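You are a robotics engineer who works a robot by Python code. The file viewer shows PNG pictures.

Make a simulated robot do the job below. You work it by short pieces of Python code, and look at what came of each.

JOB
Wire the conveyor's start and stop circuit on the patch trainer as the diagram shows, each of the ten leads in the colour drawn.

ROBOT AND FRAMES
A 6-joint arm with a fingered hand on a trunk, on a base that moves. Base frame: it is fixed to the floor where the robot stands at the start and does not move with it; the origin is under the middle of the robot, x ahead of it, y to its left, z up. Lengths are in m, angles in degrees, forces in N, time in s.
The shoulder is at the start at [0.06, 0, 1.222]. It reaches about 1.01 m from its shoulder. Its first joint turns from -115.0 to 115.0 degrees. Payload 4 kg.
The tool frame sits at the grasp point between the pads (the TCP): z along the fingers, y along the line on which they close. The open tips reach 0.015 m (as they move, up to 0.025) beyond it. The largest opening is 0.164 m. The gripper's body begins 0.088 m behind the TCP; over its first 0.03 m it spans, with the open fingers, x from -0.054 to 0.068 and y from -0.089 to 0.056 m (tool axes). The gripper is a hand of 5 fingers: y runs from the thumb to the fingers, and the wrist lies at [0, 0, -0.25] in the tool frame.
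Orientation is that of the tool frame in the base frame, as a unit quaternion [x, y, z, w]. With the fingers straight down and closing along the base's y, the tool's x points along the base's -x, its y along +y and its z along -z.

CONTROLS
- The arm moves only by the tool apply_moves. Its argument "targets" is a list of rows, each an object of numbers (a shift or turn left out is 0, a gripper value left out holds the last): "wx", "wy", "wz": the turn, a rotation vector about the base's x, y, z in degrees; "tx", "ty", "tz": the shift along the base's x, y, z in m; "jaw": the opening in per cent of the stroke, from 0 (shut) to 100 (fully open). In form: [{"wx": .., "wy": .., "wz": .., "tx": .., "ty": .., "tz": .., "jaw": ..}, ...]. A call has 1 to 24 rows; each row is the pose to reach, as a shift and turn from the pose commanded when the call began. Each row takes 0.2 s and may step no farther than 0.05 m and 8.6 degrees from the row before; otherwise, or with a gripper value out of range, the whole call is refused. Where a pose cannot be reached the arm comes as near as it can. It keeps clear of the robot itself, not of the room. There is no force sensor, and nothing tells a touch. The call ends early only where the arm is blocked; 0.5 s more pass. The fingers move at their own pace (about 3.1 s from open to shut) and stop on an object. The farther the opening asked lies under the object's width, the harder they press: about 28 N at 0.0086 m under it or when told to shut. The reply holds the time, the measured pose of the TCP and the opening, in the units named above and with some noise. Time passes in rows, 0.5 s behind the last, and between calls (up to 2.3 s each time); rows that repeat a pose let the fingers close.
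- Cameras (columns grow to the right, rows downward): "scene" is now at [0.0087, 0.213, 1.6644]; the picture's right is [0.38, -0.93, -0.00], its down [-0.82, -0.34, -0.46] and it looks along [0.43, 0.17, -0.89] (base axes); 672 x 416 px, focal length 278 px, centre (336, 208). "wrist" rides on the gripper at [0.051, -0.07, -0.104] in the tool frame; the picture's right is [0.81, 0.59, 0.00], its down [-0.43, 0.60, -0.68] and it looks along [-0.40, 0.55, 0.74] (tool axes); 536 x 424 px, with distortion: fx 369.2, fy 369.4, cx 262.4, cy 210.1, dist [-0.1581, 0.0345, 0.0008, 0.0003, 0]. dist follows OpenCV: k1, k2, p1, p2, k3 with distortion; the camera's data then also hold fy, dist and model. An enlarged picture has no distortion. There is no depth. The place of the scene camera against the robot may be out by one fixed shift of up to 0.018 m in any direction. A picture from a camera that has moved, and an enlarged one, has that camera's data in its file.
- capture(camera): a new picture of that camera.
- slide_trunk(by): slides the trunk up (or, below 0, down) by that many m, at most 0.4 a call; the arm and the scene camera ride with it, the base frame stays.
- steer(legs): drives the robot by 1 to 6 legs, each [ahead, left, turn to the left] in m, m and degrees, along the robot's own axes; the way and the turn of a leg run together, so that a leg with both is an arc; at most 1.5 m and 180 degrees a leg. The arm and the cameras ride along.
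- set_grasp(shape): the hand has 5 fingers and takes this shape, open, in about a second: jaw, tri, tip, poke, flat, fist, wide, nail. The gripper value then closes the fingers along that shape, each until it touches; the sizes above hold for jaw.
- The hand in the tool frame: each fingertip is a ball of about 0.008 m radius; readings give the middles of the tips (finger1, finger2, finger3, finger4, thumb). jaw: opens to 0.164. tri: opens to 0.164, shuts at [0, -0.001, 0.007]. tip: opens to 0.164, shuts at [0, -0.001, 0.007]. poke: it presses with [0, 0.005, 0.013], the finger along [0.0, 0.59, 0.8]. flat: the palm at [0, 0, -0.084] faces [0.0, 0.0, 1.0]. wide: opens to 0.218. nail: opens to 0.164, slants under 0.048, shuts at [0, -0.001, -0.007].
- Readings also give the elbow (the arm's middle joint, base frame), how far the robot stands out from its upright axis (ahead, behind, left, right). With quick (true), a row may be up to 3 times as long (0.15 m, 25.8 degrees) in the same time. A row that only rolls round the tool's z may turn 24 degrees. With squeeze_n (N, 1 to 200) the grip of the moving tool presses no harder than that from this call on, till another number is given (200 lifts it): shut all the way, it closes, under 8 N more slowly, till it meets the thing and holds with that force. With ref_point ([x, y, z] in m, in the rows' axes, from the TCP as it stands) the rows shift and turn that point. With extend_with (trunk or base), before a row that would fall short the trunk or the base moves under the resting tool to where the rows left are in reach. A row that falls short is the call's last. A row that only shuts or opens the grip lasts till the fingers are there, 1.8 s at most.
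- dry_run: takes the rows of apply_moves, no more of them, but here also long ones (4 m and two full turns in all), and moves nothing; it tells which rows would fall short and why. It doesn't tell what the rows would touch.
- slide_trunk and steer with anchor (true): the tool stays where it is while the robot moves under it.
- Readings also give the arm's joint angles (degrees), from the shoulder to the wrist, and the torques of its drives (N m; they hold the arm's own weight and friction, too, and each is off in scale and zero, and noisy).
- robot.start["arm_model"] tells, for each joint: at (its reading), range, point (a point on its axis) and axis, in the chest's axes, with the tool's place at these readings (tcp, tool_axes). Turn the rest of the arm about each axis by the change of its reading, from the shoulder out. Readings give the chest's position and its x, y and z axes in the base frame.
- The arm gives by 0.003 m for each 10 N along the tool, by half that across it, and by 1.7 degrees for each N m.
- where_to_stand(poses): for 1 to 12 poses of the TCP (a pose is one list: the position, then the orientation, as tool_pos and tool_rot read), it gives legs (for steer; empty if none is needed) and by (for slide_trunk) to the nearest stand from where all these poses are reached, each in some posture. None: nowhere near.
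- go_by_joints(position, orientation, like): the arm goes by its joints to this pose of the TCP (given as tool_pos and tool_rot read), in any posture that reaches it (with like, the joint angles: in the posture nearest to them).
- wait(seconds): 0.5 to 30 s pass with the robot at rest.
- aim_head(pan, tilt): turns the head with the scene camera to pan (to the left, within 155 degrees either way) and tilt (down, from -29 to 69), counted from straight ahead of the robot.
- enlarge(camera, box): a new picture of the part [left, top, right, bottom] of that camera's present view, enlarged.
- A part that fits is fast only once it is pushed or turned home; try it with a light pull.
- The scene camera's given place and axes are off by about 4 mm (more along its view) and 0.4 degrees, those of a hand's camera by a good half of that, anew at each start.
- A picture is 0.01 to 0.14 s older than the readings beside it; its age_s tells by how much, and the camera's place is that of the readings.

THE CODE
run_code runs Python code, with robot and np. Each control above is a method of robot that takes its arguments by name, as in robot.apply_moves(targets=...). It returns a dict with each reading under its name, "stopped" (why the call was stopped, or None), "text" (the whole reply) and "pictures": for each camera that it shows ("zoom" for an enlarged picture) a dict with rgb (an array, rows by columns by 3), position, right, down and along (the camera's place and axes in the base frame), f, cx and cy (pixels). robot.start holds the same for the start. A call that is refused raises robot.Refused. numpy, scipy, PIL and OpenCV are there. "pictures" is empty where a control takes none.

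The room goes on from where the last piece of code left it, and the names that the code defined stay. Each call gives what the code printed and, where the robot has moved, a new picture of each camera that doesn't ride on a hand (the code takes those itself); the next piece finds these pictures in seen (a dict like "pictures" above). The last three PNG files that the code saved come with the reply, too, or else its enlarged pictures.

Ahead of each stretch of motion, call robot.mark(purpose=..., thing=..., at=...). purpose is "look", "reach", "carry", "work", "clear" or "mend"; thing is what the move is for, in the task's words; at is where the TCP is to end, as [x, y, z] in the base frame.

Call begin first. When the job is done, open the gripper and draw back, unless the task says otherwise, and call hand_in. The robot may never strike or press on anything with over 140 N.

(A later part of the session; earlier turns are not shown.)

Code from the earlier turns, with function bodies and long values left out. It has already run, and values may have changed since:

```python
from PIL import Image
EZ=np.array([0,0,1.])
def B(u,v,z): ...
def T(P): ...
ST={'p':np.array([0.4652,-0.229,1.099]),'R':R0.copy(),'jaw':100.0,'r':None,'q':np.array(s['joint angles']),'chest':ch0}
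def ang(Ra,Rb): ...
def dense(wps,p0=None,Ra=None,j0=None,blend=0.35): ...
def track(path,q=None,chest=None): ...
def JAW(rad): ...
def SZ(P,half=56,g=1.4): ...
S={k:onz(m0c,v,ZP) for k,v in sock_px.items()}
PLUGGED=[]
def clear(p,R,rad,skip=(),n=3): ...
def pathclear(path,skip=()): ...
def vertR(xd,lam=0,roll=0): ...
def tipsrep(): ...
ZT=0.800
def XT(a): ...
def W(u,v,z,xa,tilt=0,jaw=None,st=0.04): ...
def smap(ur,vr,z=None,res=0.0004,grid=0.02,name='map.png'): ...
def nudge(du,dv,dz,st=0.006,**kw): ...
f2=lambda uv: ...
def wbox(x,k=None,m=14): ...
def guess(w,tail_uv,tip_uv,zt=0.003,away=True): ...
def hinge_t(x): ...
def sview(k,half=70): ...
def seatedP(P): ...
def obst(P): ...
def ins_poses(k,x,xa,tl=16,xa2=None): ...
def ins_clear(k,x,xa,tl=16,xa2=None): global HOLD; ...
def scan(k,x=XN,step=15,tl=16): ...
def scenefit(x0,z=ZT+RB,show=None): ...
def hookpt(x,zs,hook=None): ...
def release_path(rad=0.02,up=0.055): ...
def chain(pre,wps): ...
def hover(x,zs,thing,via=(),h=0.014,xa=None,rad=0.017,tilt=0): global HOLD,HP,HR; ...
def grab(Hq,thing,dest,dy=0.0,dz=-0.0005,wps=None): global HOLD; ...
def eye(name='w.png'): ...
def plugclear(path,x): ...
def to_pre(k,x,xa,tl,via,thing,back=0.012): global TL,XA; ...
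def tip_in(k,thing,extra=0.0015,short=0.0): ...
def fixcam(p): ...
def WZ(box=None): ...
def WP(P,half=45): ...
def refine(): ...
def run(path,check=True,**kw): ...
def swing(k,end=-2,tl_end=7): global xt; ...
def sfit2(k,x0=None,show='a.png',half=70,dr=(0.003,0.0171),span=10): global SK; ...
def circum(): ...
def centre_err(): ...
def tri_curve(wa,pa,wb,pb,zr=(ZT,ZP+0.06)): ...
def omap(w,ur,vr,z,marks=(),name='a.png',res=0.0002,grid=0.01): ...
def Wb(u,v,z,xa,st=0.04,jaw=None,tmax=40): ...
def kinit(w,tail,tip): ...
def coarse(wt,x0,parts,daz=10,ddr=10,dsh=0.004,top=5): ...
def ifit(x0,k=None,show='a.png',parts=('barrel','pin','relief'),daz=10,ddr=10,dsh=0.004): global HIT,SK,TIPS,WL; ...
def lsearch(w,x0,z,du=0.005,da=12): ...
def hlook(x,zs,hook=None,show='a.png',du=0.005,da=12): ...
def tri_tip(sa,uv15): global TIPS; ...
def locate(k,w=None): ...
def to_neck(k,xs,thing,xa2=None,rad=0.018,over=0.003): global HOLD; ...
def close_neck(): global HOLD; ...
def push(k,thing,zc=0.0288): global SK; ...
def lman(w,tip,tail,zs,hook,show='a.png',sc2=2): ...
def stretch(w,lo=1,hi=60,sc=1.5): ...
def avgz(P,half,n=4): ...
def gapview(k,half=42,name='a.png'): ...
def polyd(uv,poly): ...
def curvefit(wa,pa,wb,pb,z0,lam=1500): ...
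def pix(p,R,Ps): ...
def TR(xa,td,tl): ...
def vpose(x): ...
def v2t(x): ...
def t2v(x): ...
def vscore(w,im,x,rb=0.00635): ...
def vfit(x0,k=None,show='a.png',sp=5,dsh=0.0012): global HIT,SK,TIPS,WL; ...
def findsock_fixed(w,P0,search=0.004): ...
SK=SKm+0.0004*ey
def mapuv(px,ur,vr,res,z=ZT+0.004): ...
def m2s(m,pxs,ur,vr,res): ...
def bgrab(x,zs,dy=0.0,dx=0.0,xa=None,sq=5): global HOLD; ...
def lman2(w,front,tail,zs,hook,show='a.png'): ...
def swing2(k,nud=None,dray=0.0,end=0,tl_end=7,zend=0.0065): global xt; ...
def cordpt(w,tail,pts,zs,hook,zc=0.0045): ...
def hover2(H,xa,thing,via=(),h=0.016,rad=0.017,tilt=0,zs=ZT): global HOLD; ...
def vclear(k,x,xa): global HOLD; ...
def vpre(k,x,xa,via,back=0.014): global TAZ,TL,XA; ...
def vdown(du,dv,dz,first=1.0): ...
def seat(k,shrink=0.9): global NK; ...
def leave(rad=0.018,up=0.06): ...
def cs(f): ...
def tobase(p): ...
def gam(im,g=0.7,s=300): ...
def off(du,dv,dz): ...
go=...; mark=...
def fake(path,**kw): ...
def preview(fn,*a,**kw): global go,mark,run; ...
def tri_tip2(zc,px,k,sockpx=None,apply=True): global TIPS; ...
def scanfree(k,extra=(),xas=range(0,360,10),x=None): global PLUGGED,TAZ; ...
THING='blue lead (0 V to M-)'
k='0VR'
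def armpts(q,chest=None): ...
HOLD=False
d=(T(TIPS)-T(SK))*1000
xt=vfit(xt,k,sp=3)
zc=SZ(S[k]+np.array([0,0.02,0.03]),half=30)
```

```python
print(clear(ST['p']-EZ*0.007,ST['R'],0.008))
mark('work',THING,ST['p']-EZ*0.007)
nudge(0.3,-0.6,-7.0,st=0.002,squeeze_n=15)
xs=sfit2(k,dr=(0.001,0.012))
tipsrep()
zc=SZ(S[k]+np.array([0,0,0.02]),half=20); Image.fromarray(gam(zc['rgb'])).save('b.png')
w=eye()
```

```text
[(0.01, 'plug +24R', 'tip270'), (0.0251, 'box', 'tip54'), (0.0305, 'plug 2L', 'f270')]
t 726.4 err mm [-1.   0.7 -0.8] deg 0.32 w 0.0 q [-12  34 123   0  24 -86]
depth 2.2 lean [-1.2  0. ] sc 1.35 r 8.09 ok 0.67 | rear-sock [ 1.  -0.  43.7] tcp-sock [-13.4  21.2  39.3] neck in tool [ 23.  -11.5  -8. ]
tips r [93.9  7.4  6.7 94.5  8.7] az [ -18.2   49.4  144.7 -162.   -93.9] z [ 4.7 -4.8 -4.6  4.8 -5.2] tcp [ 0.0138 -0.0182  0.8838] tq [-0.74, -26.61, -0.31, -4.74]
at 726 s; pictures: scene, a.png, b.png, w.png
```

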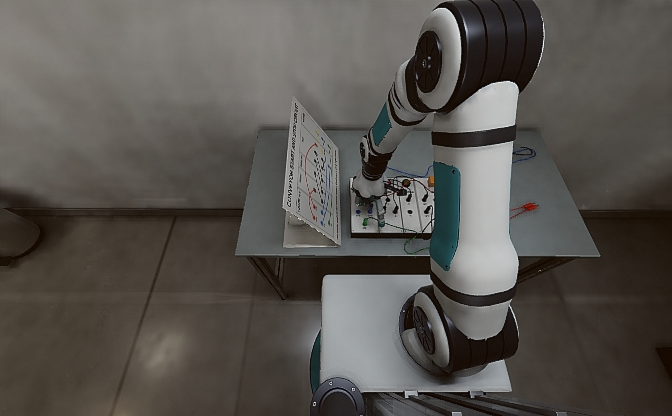

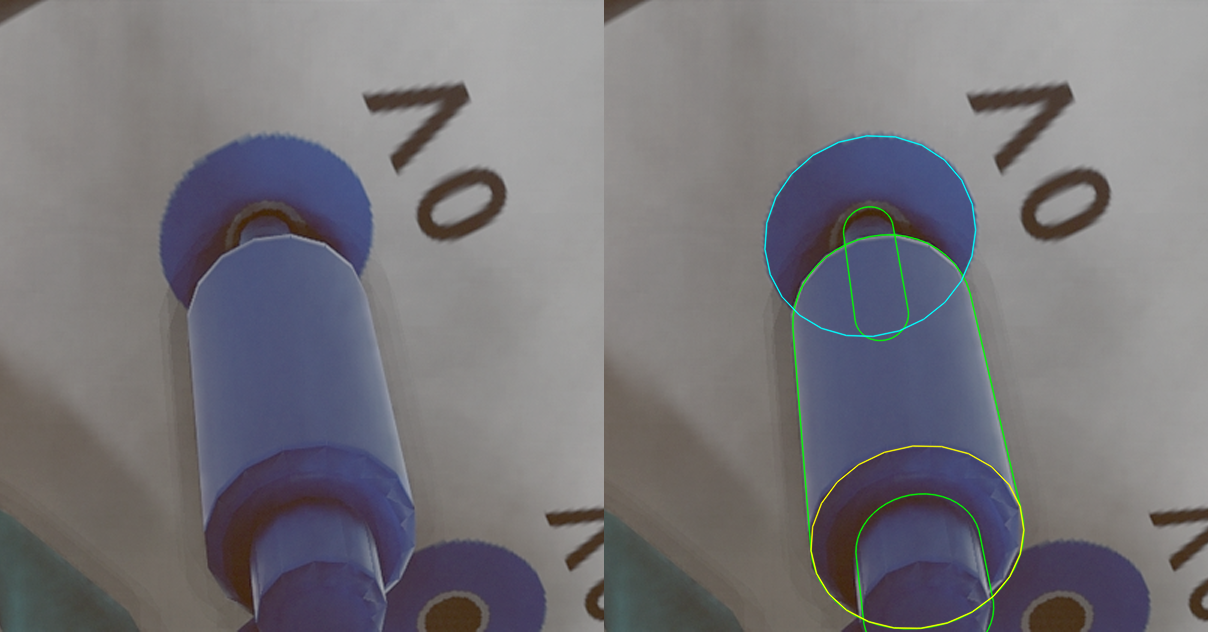

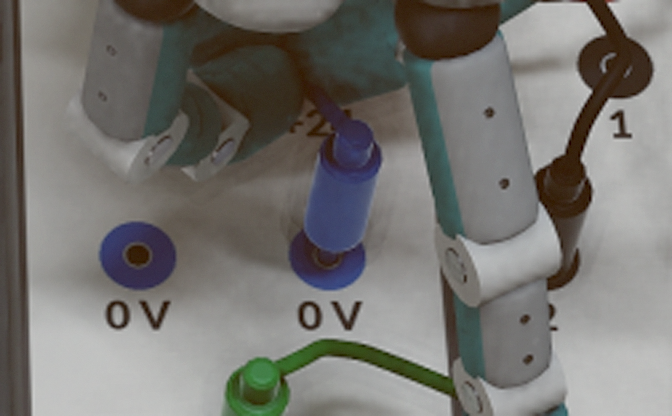

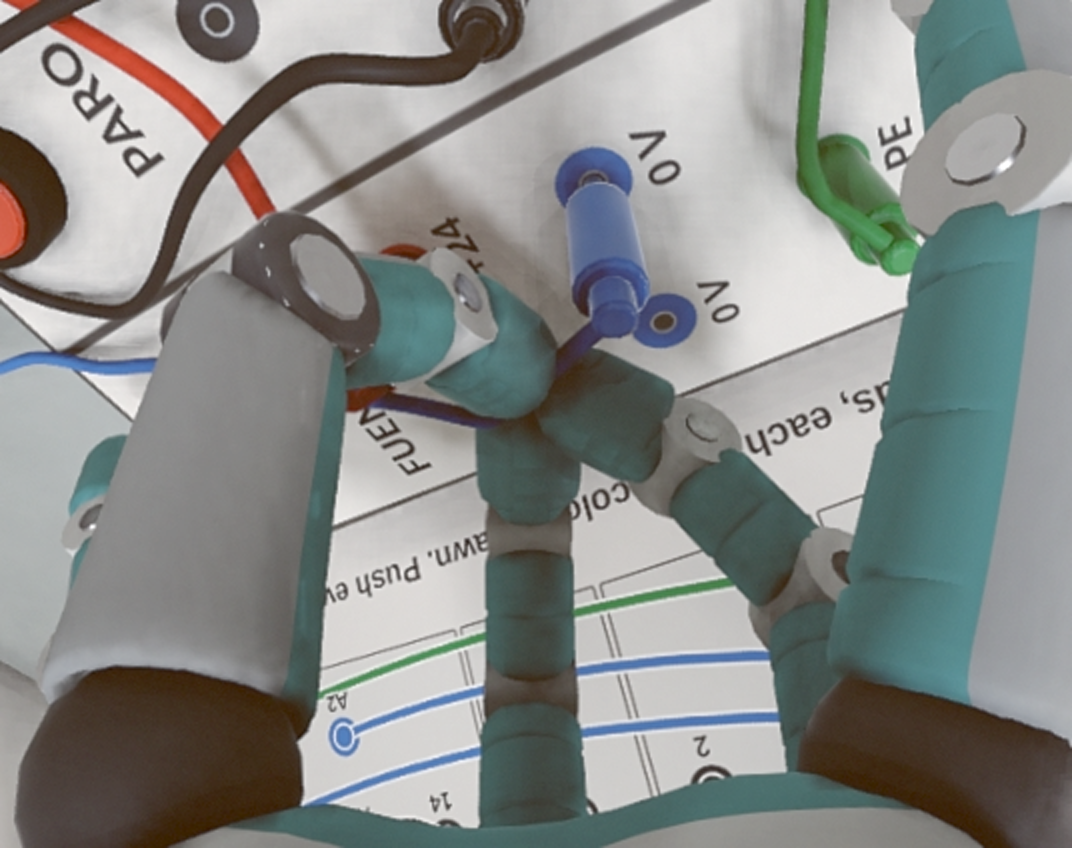

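```python
def to_neck2(k,xs,thing,**kw):
    global HOLD
    pth=preview(to_neck,k,xs,thing,over=-0.001,**kw)
    p0=ST['p'].copy(); pe=pth[-1][0]; n=len(pth)
    out=[(p0,ST['R'],pth[0][2])]
    for f_,i in zip((0.04,0.3,0.68,1.0),(0,n//3,2*n//3,n-1)):
        out.append((p0+(pe-p0)*f_,pth[i][1],pth[i][2]))
    print([np.round((T(e[0])-T(SK))*1000,1).tolist() for e in out], pathclear(out,skip=('bench',)))
    return out
pth=to_neck2(k,xs,THING)
mark('reach',THING,pth[-1][0]); run(pth); HOLD=False
xs=sfit2(k,dr=(0.002,0.006))
w=eye()
```

```text
[[-12.4, 20.4, 40.1], [-11.9, 19.6, 40.5], [-8.5, 14.4, 42.6], [-3.7, 6.6, 45.7], [0.5, 0.1, 48.3]] [((0.0091, 'plug +24R', 'tip270'), 0), ((0.01, 'plug +24R', 'tip270'), 1)]
t 728.5 err mm [ 1.   1.1 -0.7] deg 0.34 w 0.0206 q [-10  31 127   0  22 -88]
depth 2.8 lean [-4.2 -4.3] sc 1.29 r 8.07 ok 0.68 | rear-sock [ 3.4  3.5 43. ] tcp-sock [ 1.   2.1 47.5] neck in tool [-1.3 -2.8  0.9]
at 729 s; pictures: scene, a.png, w.png
```

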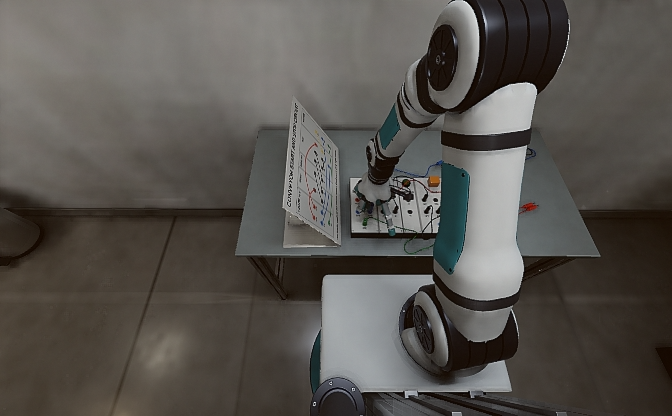

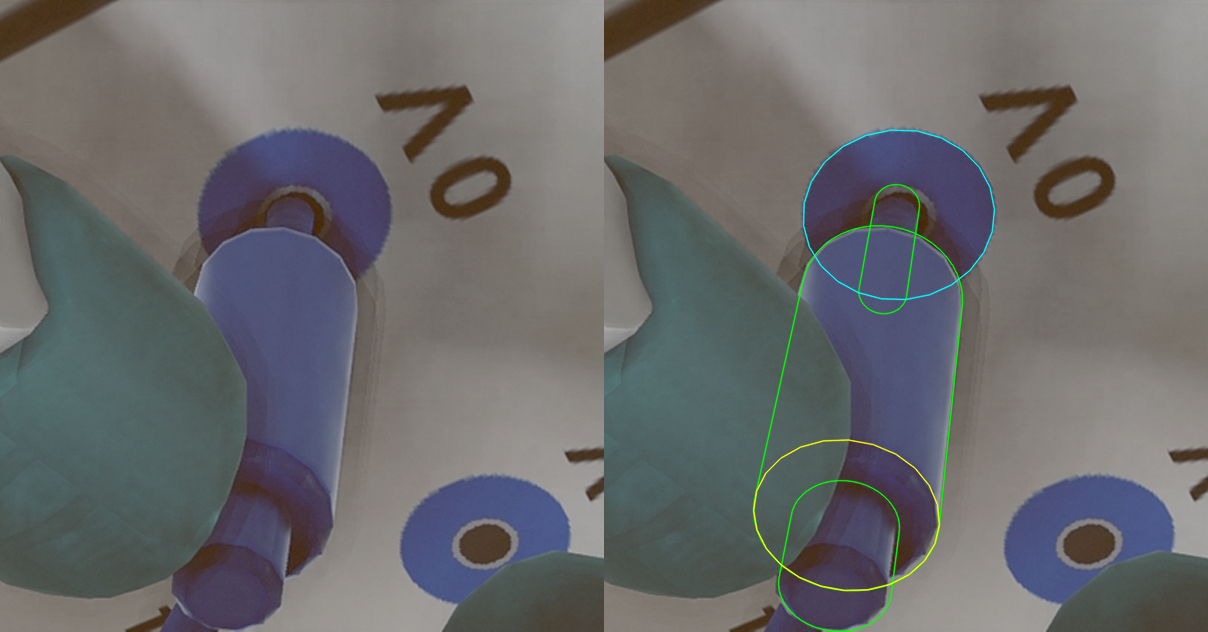

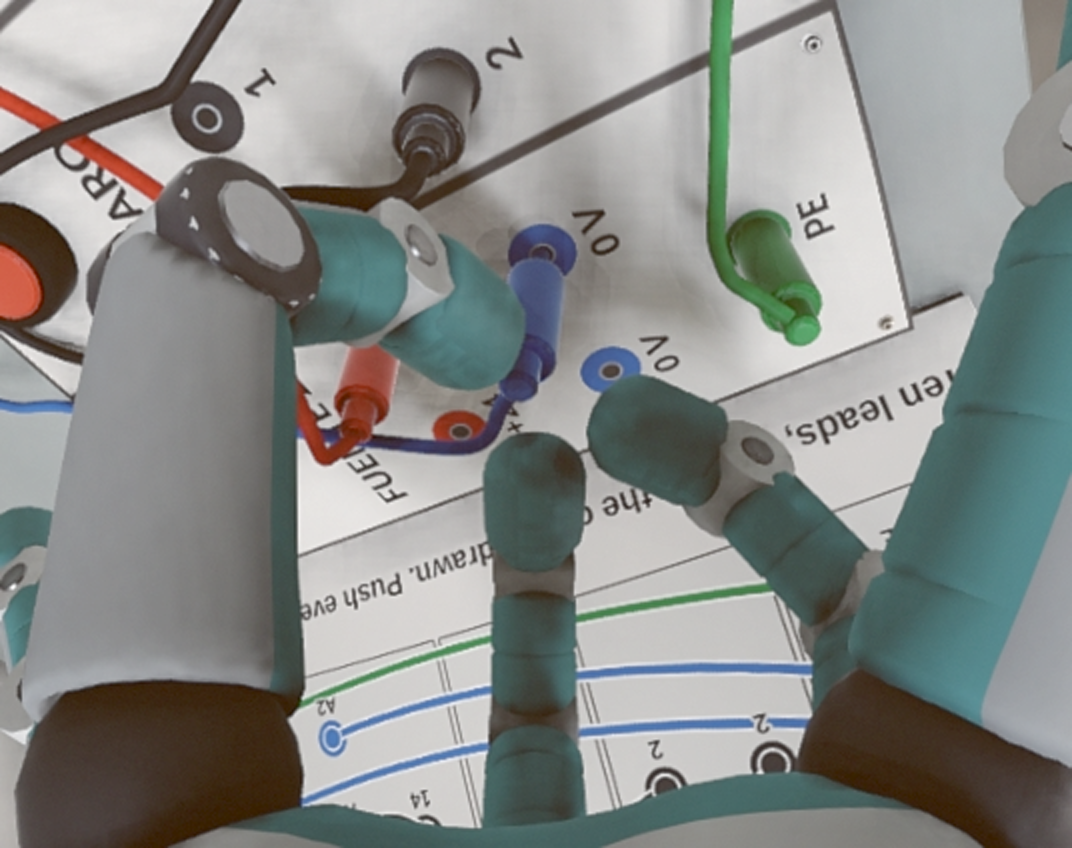

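```python
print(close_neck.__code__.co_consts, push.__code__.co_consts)
if ('squeeze_n',) in close_neck.__code__.co_consts:
    ok=seat(k); print(ok)
```

```text
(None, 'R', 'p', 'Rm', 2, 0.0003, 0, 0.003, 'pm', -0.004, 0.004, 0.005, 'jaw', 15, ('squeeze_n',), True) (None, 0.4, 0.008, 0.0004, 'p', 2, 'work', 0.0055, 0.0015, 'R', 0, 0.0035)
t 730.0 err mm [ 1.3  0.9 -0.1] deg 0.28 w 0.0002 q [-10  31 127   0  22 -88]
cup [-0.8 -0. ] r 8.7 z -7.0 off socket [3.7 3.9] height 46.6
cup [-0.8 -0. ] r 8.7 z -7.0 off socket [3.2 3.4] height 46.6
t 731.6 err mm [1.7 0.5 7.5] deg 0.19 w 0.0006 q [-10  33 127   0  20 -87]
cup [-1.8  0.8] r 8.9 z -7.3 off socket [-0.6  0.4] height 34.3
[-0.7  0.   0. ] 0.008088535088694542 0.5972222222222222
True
at 732 s; pictures: scene, a.png
```

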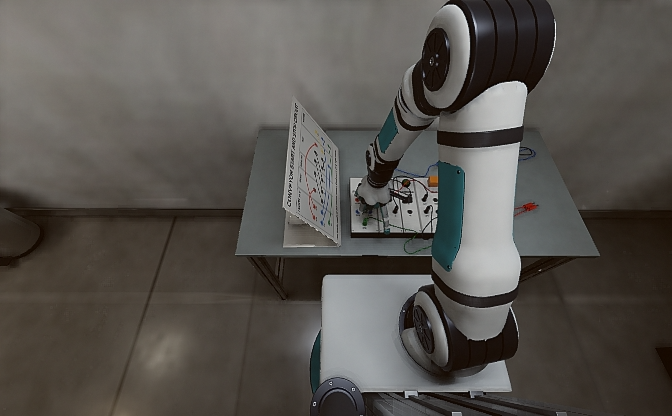

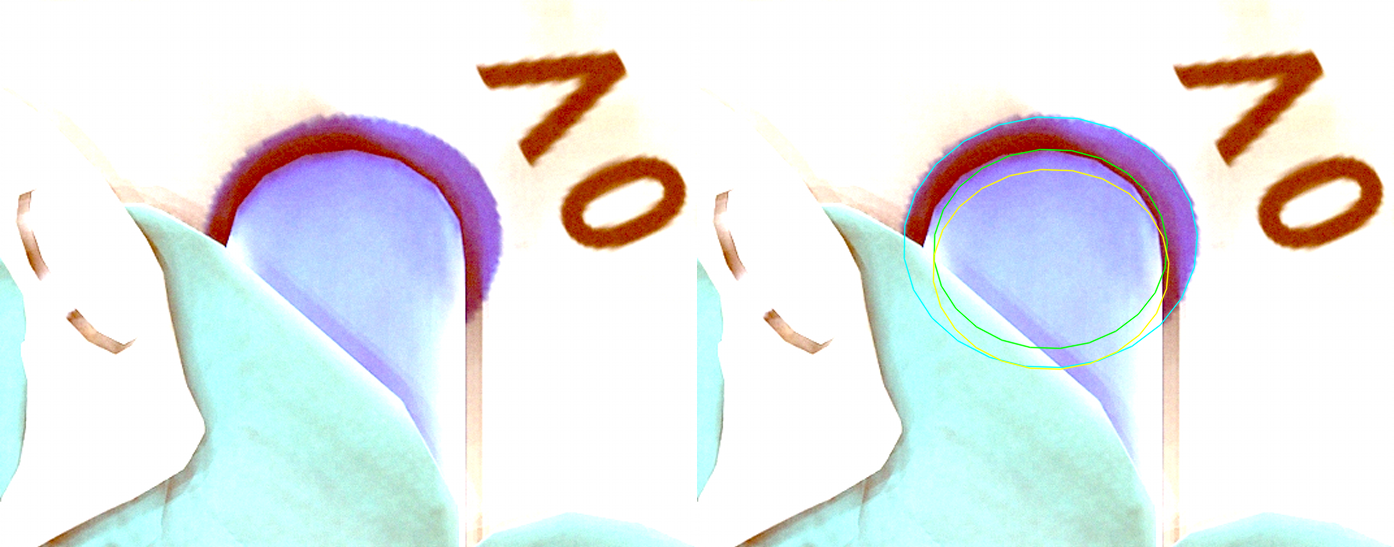

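```python
PLUGGED.append(k); HOLD=False
pre=leave()
path=chain(pre,[W(0.06,0.0,0.98,282,0,JAW(0.016),0.035),W(0.2,0.13,0.98,305,0,None,0.04),W(0.28,0.18,0.94,322,0,None,0.03)])
print(len(path),track(path)[1:],pathclear(path[len(pre):],skip=('bench',)))
mark('reach',THING,B(0.286,0.176,0.803)); run(path)
w=WZ(); Image.fromarray(gam(w['rgb'],0.8,280)).resize((1072,848),Image.BICUBIC).save('w.png')
m=smap((-0.06,0.48),(-0.2,0.30),z=0.805,res=0.0006)
o=omap(w,(0.2,0.4),(0.1,0.26),0.805)
```

```text
17 (np.float64(7.636745845725017), np.float64(13.858772220556915)) [((0.0644, 'plug 0VR', 'tip54'), 0), ((0.0801, 'plug +24R', 'tip126'), 1)]
t 735.5 err mm [ 1.2 -0.6 -1.3] deg 0.52 w 0.016 q [  16   51   78    0   52 -158]
at 735 s; pictures: scene, w.png, map.png, a.png
```

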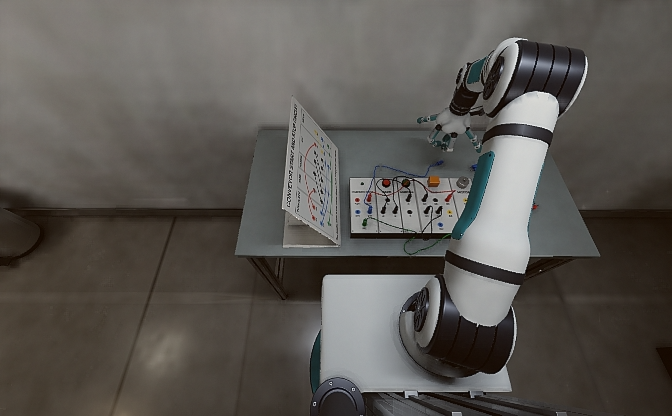

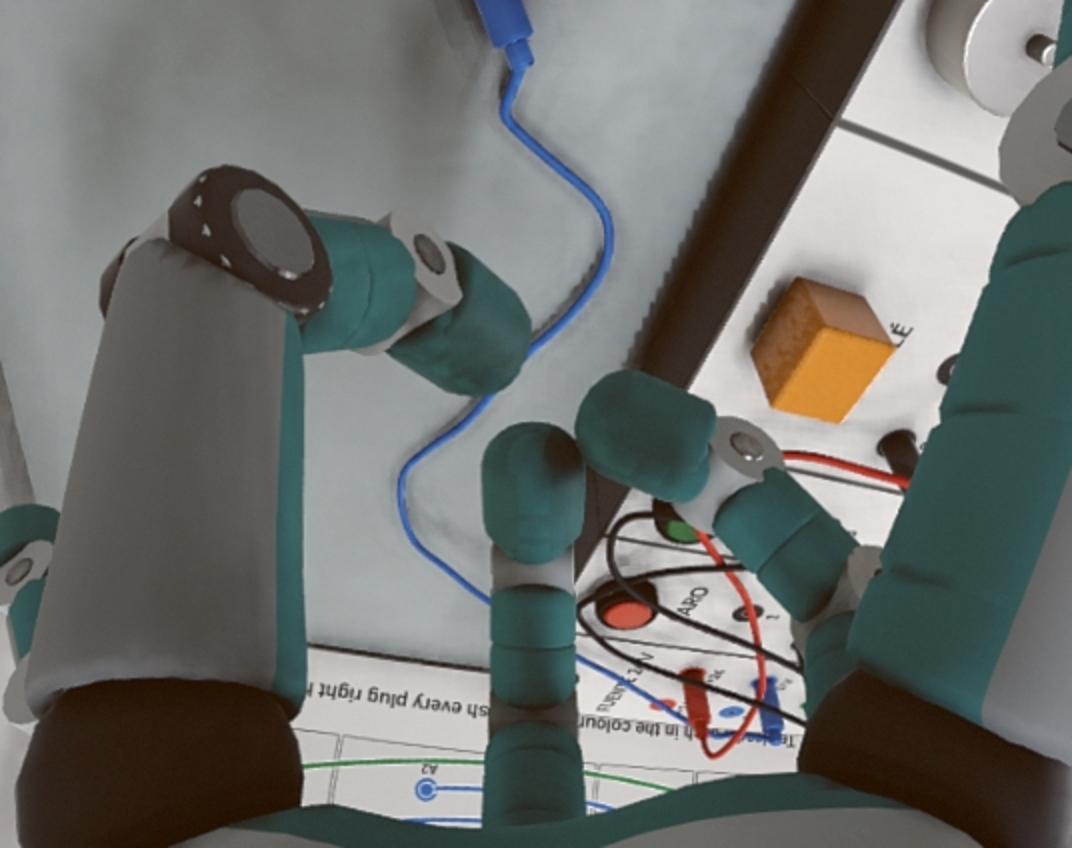

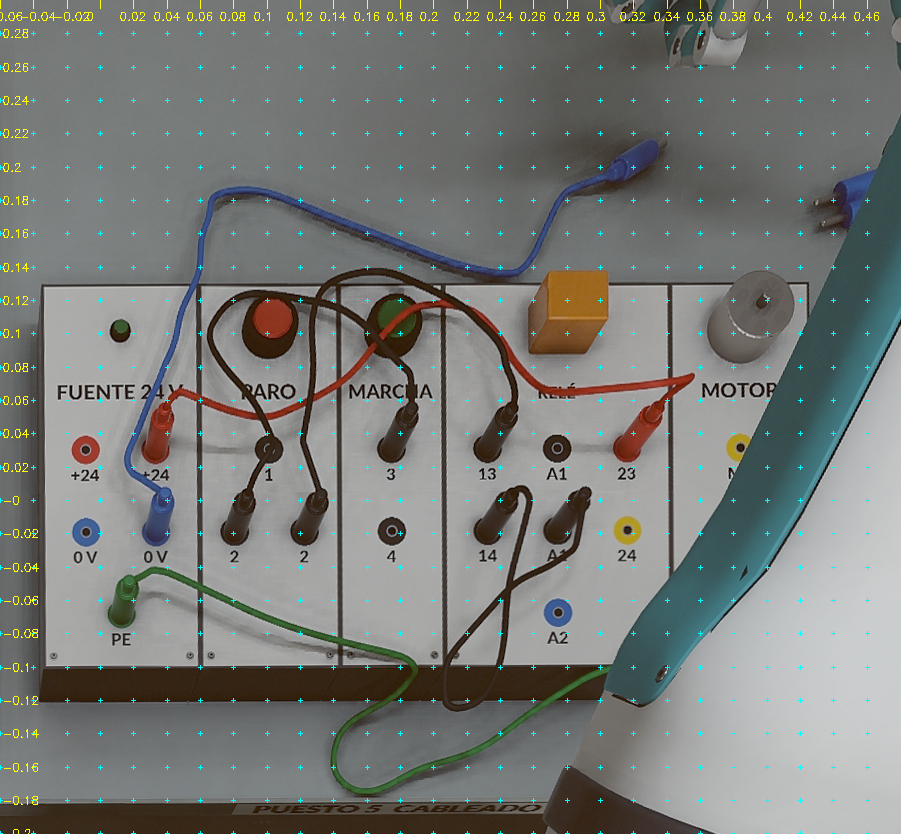

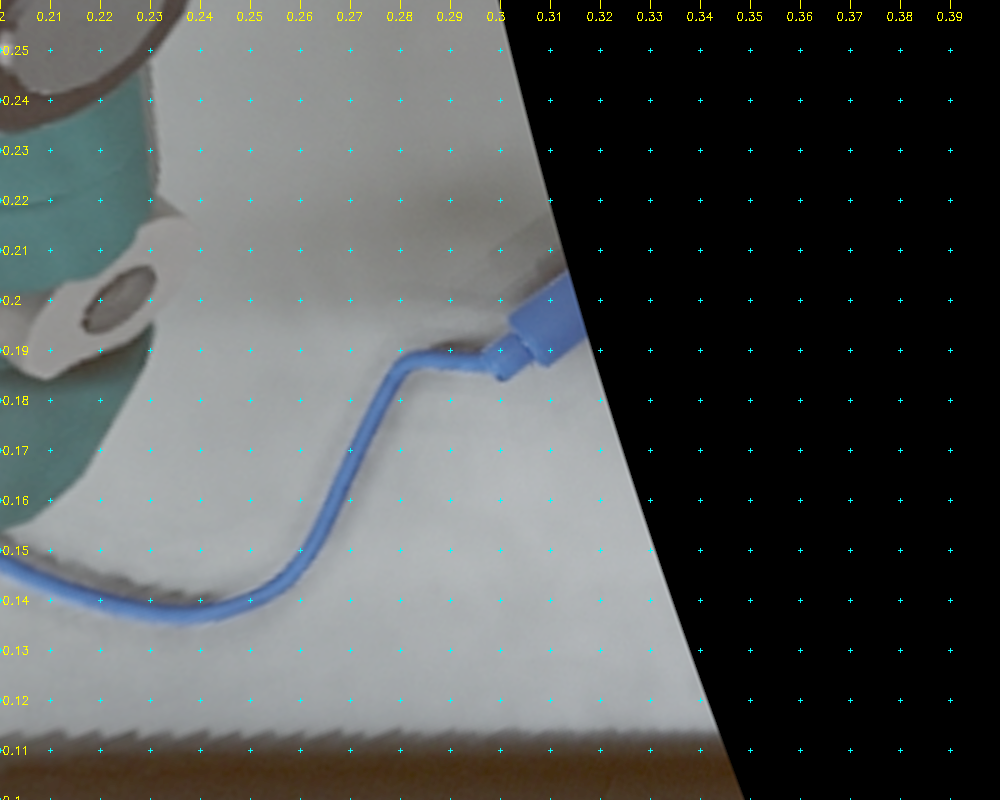

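```python
k='M-'
p0=ST['p'].copy()
roll=[(p0,vertR(XT(322-(322-62)*(i+1)/11)),ST['jaw']) for i in range(11)]
print(ang(ST['R'],vertR(XT(322))))
XG=38
Hn=np.array([0.280,0.187])+0.002*np.array([np.sin(np.radians(XG)),-np.cos(np.radians(XG))])
path=chain(roll,[W(Hn[0],Hn[1],0.865,XG,0,JAW(0.019),0.03),W(Hn[0],Hn[1],0.822,XG,0,None,0.018)])
print(len(path),track(path)[1:],pathclear(path,skip=('bench',)), clear(*W(Hn[0],Hn[1],0.803,XG)[:2],0.019,skip=('bench',)))
for xa in (30,34,38,42): print(xa,clear(*W(Hn[0],Hn[1],0.803,xa)[:2],0.019,skip=('bench',)))
```

```text
2.489636244699669e-15
17 (np.float64(23.91011825194485), np.float64(29.451575089902462)) [((0.0203, 'box', 'f126'), 16), ((0.0281, 'relay', 'f126'), 15)] [(0.0145, 'box', 'f126'), (0.028, 'relay', 'f126'), (0.0542, 'marcha', 'f198')]
30 [(0.0147, 'box', 'f126'), (0.0277, 'relay', 'f126'), (0.0597, 'motor', 'f54')]
34 [(0.0145, 'box', 'f126'), (0.0275, 'relay', 'f126'), (0.0605, 'marcha', 'f198')]
38 [(0.0145, 'box', 'f126'), (0.028, 'relay', 'f126'), (0.0542, 'marcha', 'f198')]
42 [(0.0147, 'box', 'f126'), (0.0291, 'relay', 'f126'), (0.0486, 'marcha', 'f198')]
at 735 s; pictures: none, as the robot has not moved
```

```python
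mark('reach',THING,path[-1][0]); run(path)
w=WZ(); Image.fromarray(gam(w['rgb'],0.8,280)).resize((1072,848),Image.BICUBIC).save('w.png')
o=omap(w,(0.24,0.36),(0.13,0.25),0.803,marks=(),res=0.00015)
zc=SZ(B(0.29,0.19,0.81),half=24); Image.fromarray(gam(zc['rgb'])).save('b.png')
print(T(ST['pm']))
```

```text
t 740.2 err mm [ 0.6 -0.5  0.7] deg 0.45 w 0.0207 q [ 16  64  72   0  44 126]
[0.2818 0.1849 0.8227]
at 740 s; pictures: scene, w.png, a.png, b.png
```

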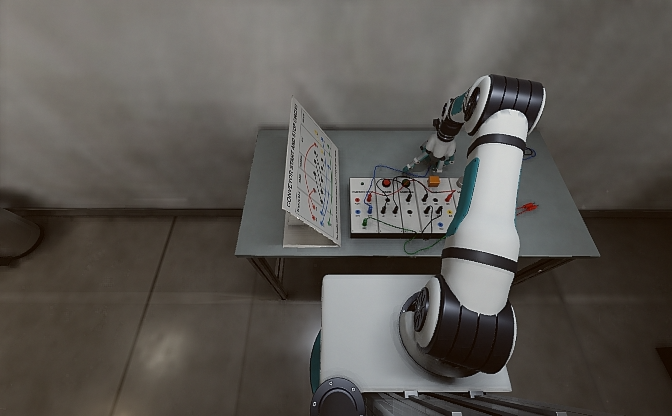

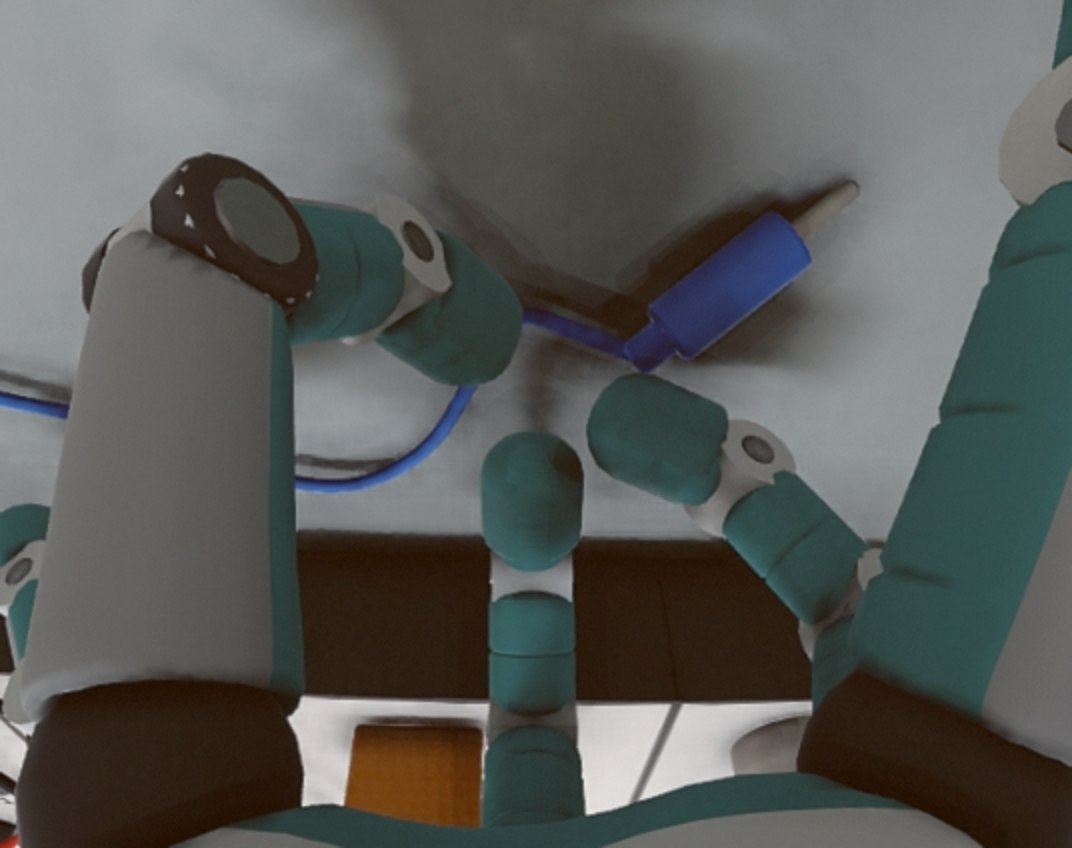

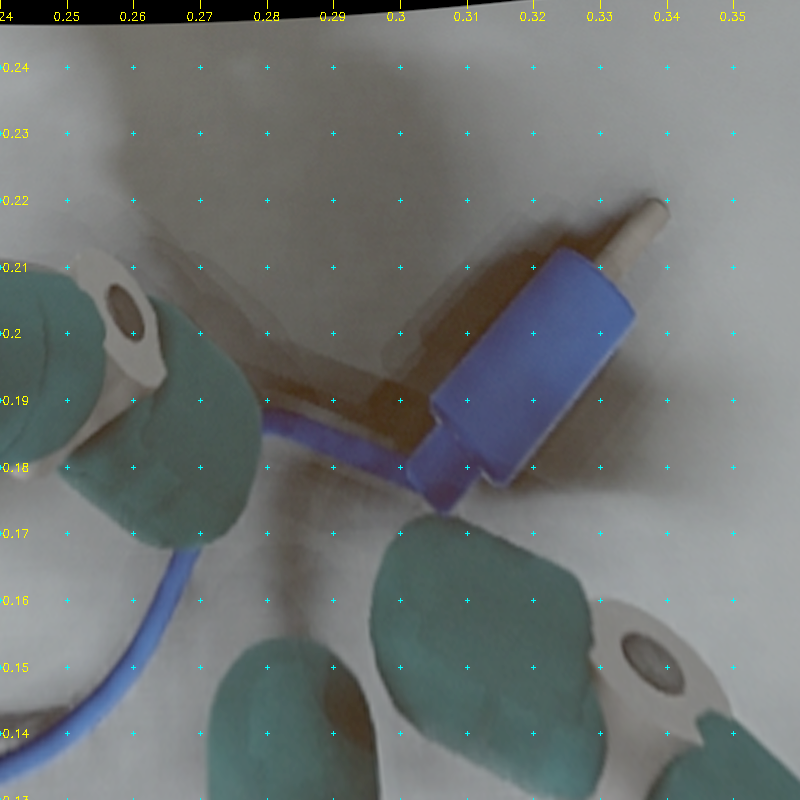

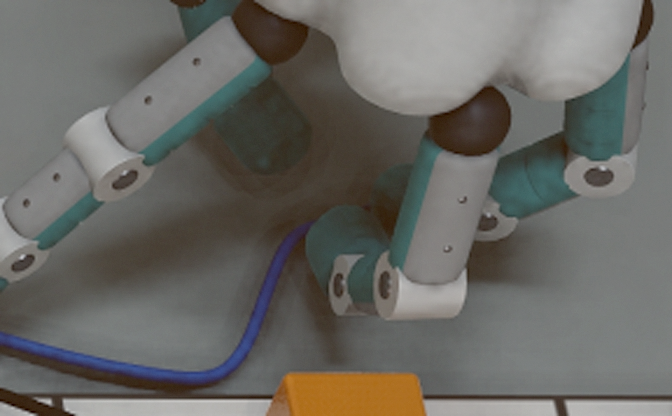

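```python
XG=26
yv=np.array([np.sin(np.radians(XG)),-np.cos(np.radians(XG))])
Hn=np.array([0.2785,0.187])+0.0035*yv
e=ST['pm']-ST['p']; e[2]=0
go([(B(Hn[0],Hn[1],0.815)-e,vertR(XT(XG)),None,0.008)])
H=B(Hn[0],Hn[1],ZT+0.003)
wps=[W(0.278,0.18,0.90,28,0,None,0.025)]
grab(H,THING,wps[-1][0],wps=wps)
w=eye()
```

```text
t 741.3 err mm [-0.4 -0.5 -1. ] deg 0.30 w 0.0207 q [ 16  65  72   0  43 137]
t 743.4 err mm [1.2 0.3 1.1] deg 0.29 w 0.0 q [ 16  66  70   0  43 137]
tips r [118.2   8.4   6.5 117.9   6.9] az [ -18.5   53.7  130.6 -162.3  -94.1] z [-11.3  -4.1  -4.6 -10.6  -4.1] tcp [0.2817 0.1847 0.8036] tq [-1.19, -37.3, -0.2, -8.03]
t 745.3 err mm [ 0.7 -0.7 -1.2] deg 0.20 w 0.0 q [ 16  55  77   0  48 136]
at 747 s; pictures: scene, w.png
```

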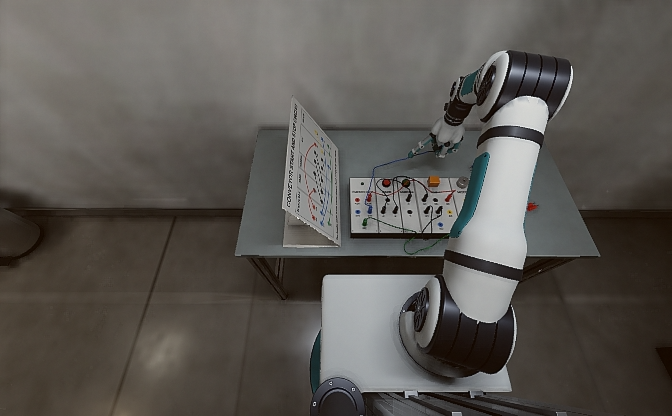

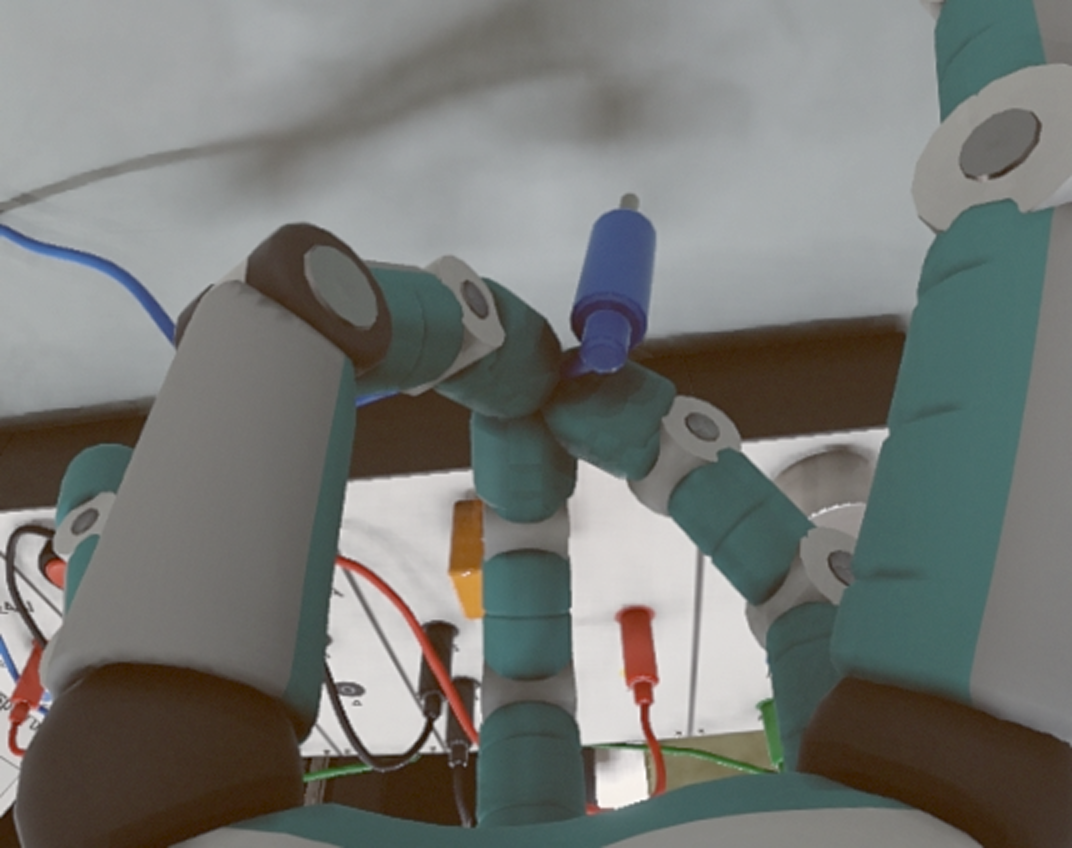

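```python
w=eye()
xt=vfit(guess(w,f2((602,356)),f2((630,198)),-0.010,True),sp=8); xt=vfit(xt,sp=4)
tipsrep()
for xa in list(range(0,131,10))+[170,180,190,200,210]: print(xa,vclear(k,xt,xa))
```

```text
tail [ 18.6  -8.4 -14.2] droop,az [88.1 67.1] sc 1.35 lean 2.0 dir -42
tail [ 18.6  -8.3 -14.1] droop,az [ 89.6 155.5] sc 1.32 lean 0.5 dir -114
tips r [98.   7.8  6.3 99.   6.8] az [ -17.8   48.1  140.8 -161.6  -95. ] z [ 3.  -4.  -4.3  3.4 -4.7] tcp [0.2787 0.1793 0.8988] tq [-0.62, -37.67, -0.34, -9.08]
0 ((-0.003, 'plug PER', 'f54', 1), 24)
10 ((-0.0117, 'plug A1B', 'f198', 0), 30)
20 ((-0.0041, 'plug A1B', 'tip198', 3), 30)
30 ((-0.0001, 'plug PER', 'f126', 1), 30)
40 ((-0.0062, 'plug PER', 'f126', 1), 30)
50 ((-0.0114, 'plug PER', 'f126', 1), 30)
60 ((-0.006, 'plug PER', 'f126', 1), 30)
70 ((-0.0051, 'motor', 'tip-18', 3), 31)
80 ((-0.002, 'motor', 'tip-18', 3), 31)
90 ((0.0107, 'motor', 'tip-18', 3), 32)
100 ((0.0124, 'plug PER', 'f270', 0), 32)
110 ((0.0093, 'plug 23', 'tip-18', 0), 33)
120 ((-0.0032, 'plug 23', 'tip-18', 0), 33)
130 ((-0.0089, 'plug 23', 'tip-18', 0), 33)
170 ((0.0012, 'plug A1B', 'tip-18', 1), 33)
180 ((0.0067, 'plug PER', 'f270', 5), 33)
190 ((0.0076, 'plug PER', 'f270', 5), 33)
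200 ((0.0102, 'plug PER', 'f270', 5), 33)
210 ((0.0139, 'box', 'tip54', 0), 33)
at 753 s; pictures: w.png, a.png
```

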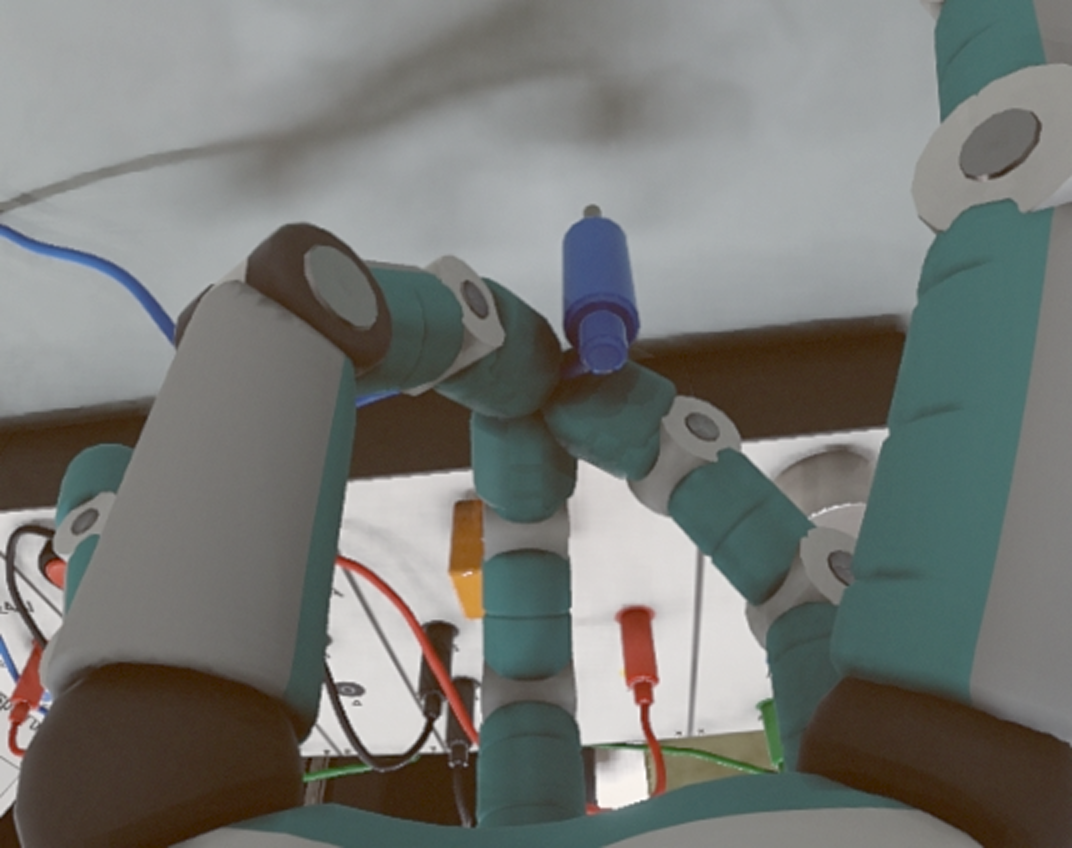

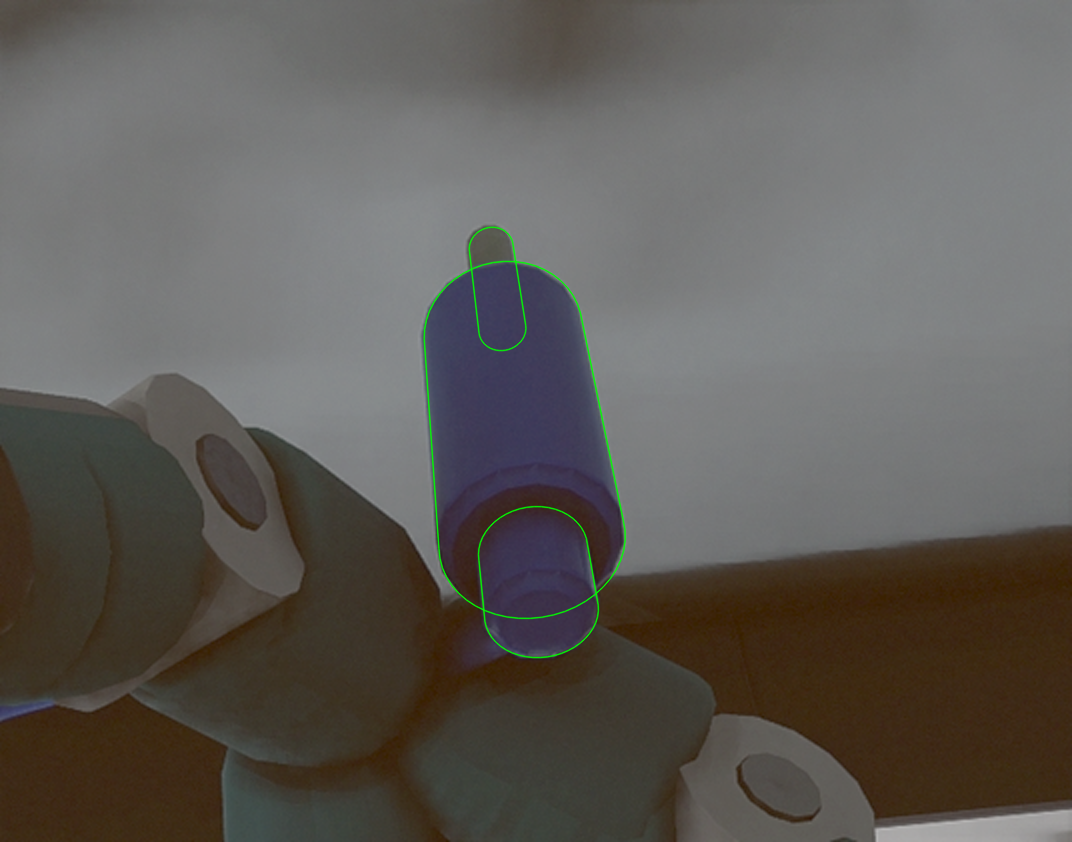

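```python
wps=[Wb(0.265,0.13,1.06,28,st=0.035),Wb(0.262,0.03,1.22,30,st=0.035),Wb(0.275,-0.05,1.26,38,st=0.03)]
path=dense(wps); qs,mx,mg=track(path); print(len(path),mx,mg,pathclear(path),np.round(qs[-1]))
wps2=[Wb(0.335,-0.16,1.15,62,st=0.035),Wb(0.372,-0.195,1.03,85,st=0.035),W(0.378,-0.15,0.965,97,0,None,0.03),W(0.376,-0.07,0.95,100,0,None,0.025)]
path2=chain(path,wps2)[len(path):]; qs,mx,mg=track(path+path2); print(len(path2),mx,mg,pathclear(path2),plugclear(path2,xt))
mark('carry',THING,wps2[-1][0]); run(path)
zc=SZ(B(0.12,-0.02,0.95),half=70); Image.fromarray(gam(zc['rgb'])).save('b.png')
w=eye()
```

```text
14 4.721390631399224 10.805771042743967 [((0.0722, 'relay', 'f126'), 0), ((0.0897, 'relay', 'tip126'), 1)] [ 25.  -7.   0. 112.   0.  69. 118.]
15 8.300841865747316 10.039637076915884 [((0.0533, 'plug PER', 'tip270'), 14), ((0.0573, 'plug PER', 'tip270'), 13)] [(0.0325, 'plug PER', 13), (0.0378, 'plug PER', 12)]
t 757.1 err mm [-0.4 -1.  -1.2] deg 0.31 w 0.0 q [ 25  -7 112   0  69 118]
at 760 s; pictures: scene, b.png, w.png
```

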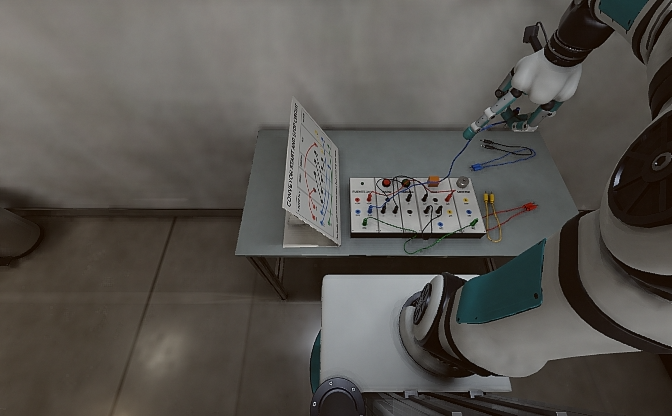

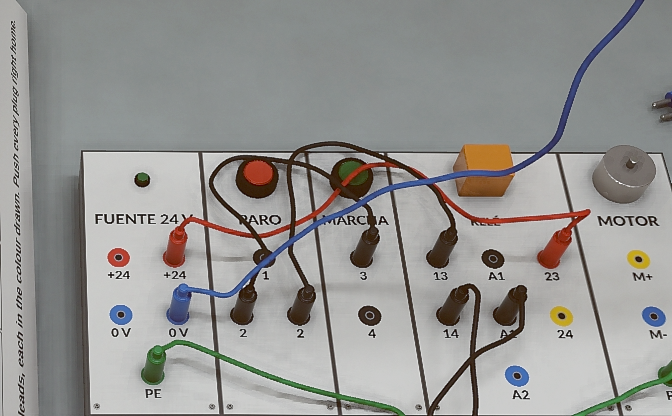

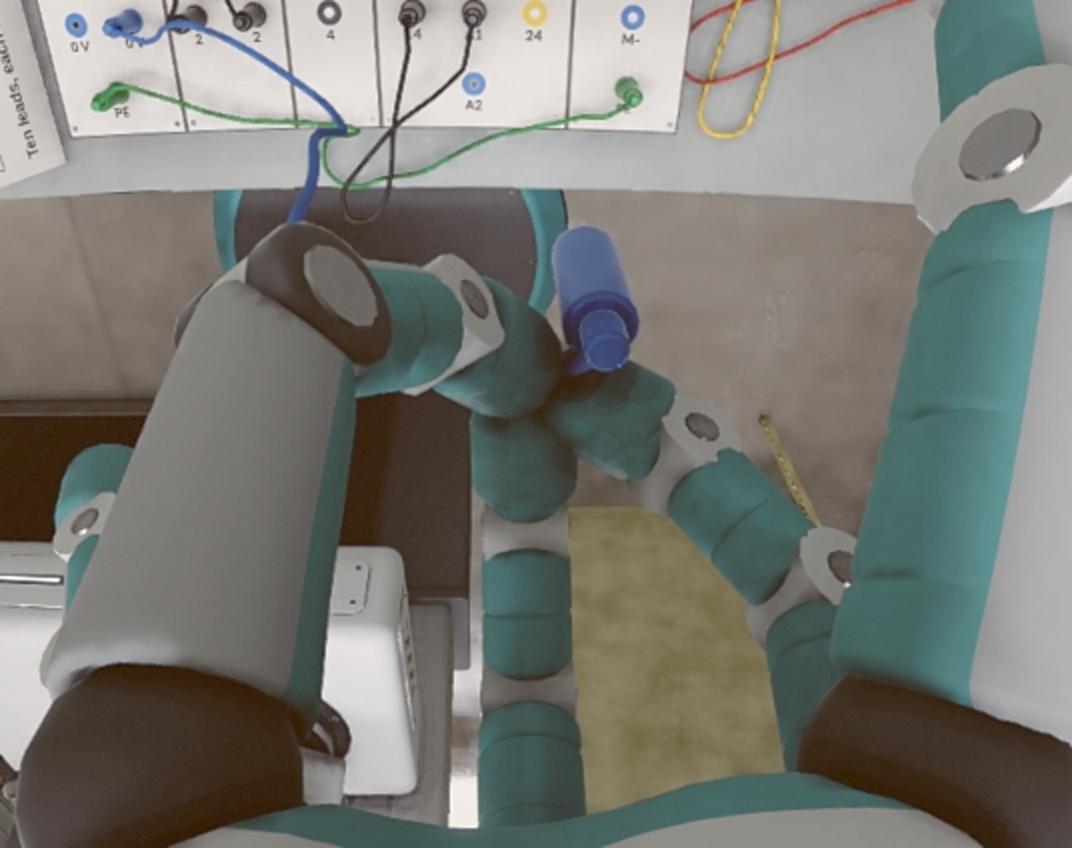

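```python
path2=dense(wps2); run(path2)
w=eye()
m=smap((-0.06,0.48),(-0.26,0.14),z=0.85,res=0.0005)
```

```text
t 765.0 err mm [-0.1  1.4  0.1] deg 0.20 w 0.0 q [ 37  27 118   0  34  43]
at 766 s; pictures: scene, w.png, map.png
```

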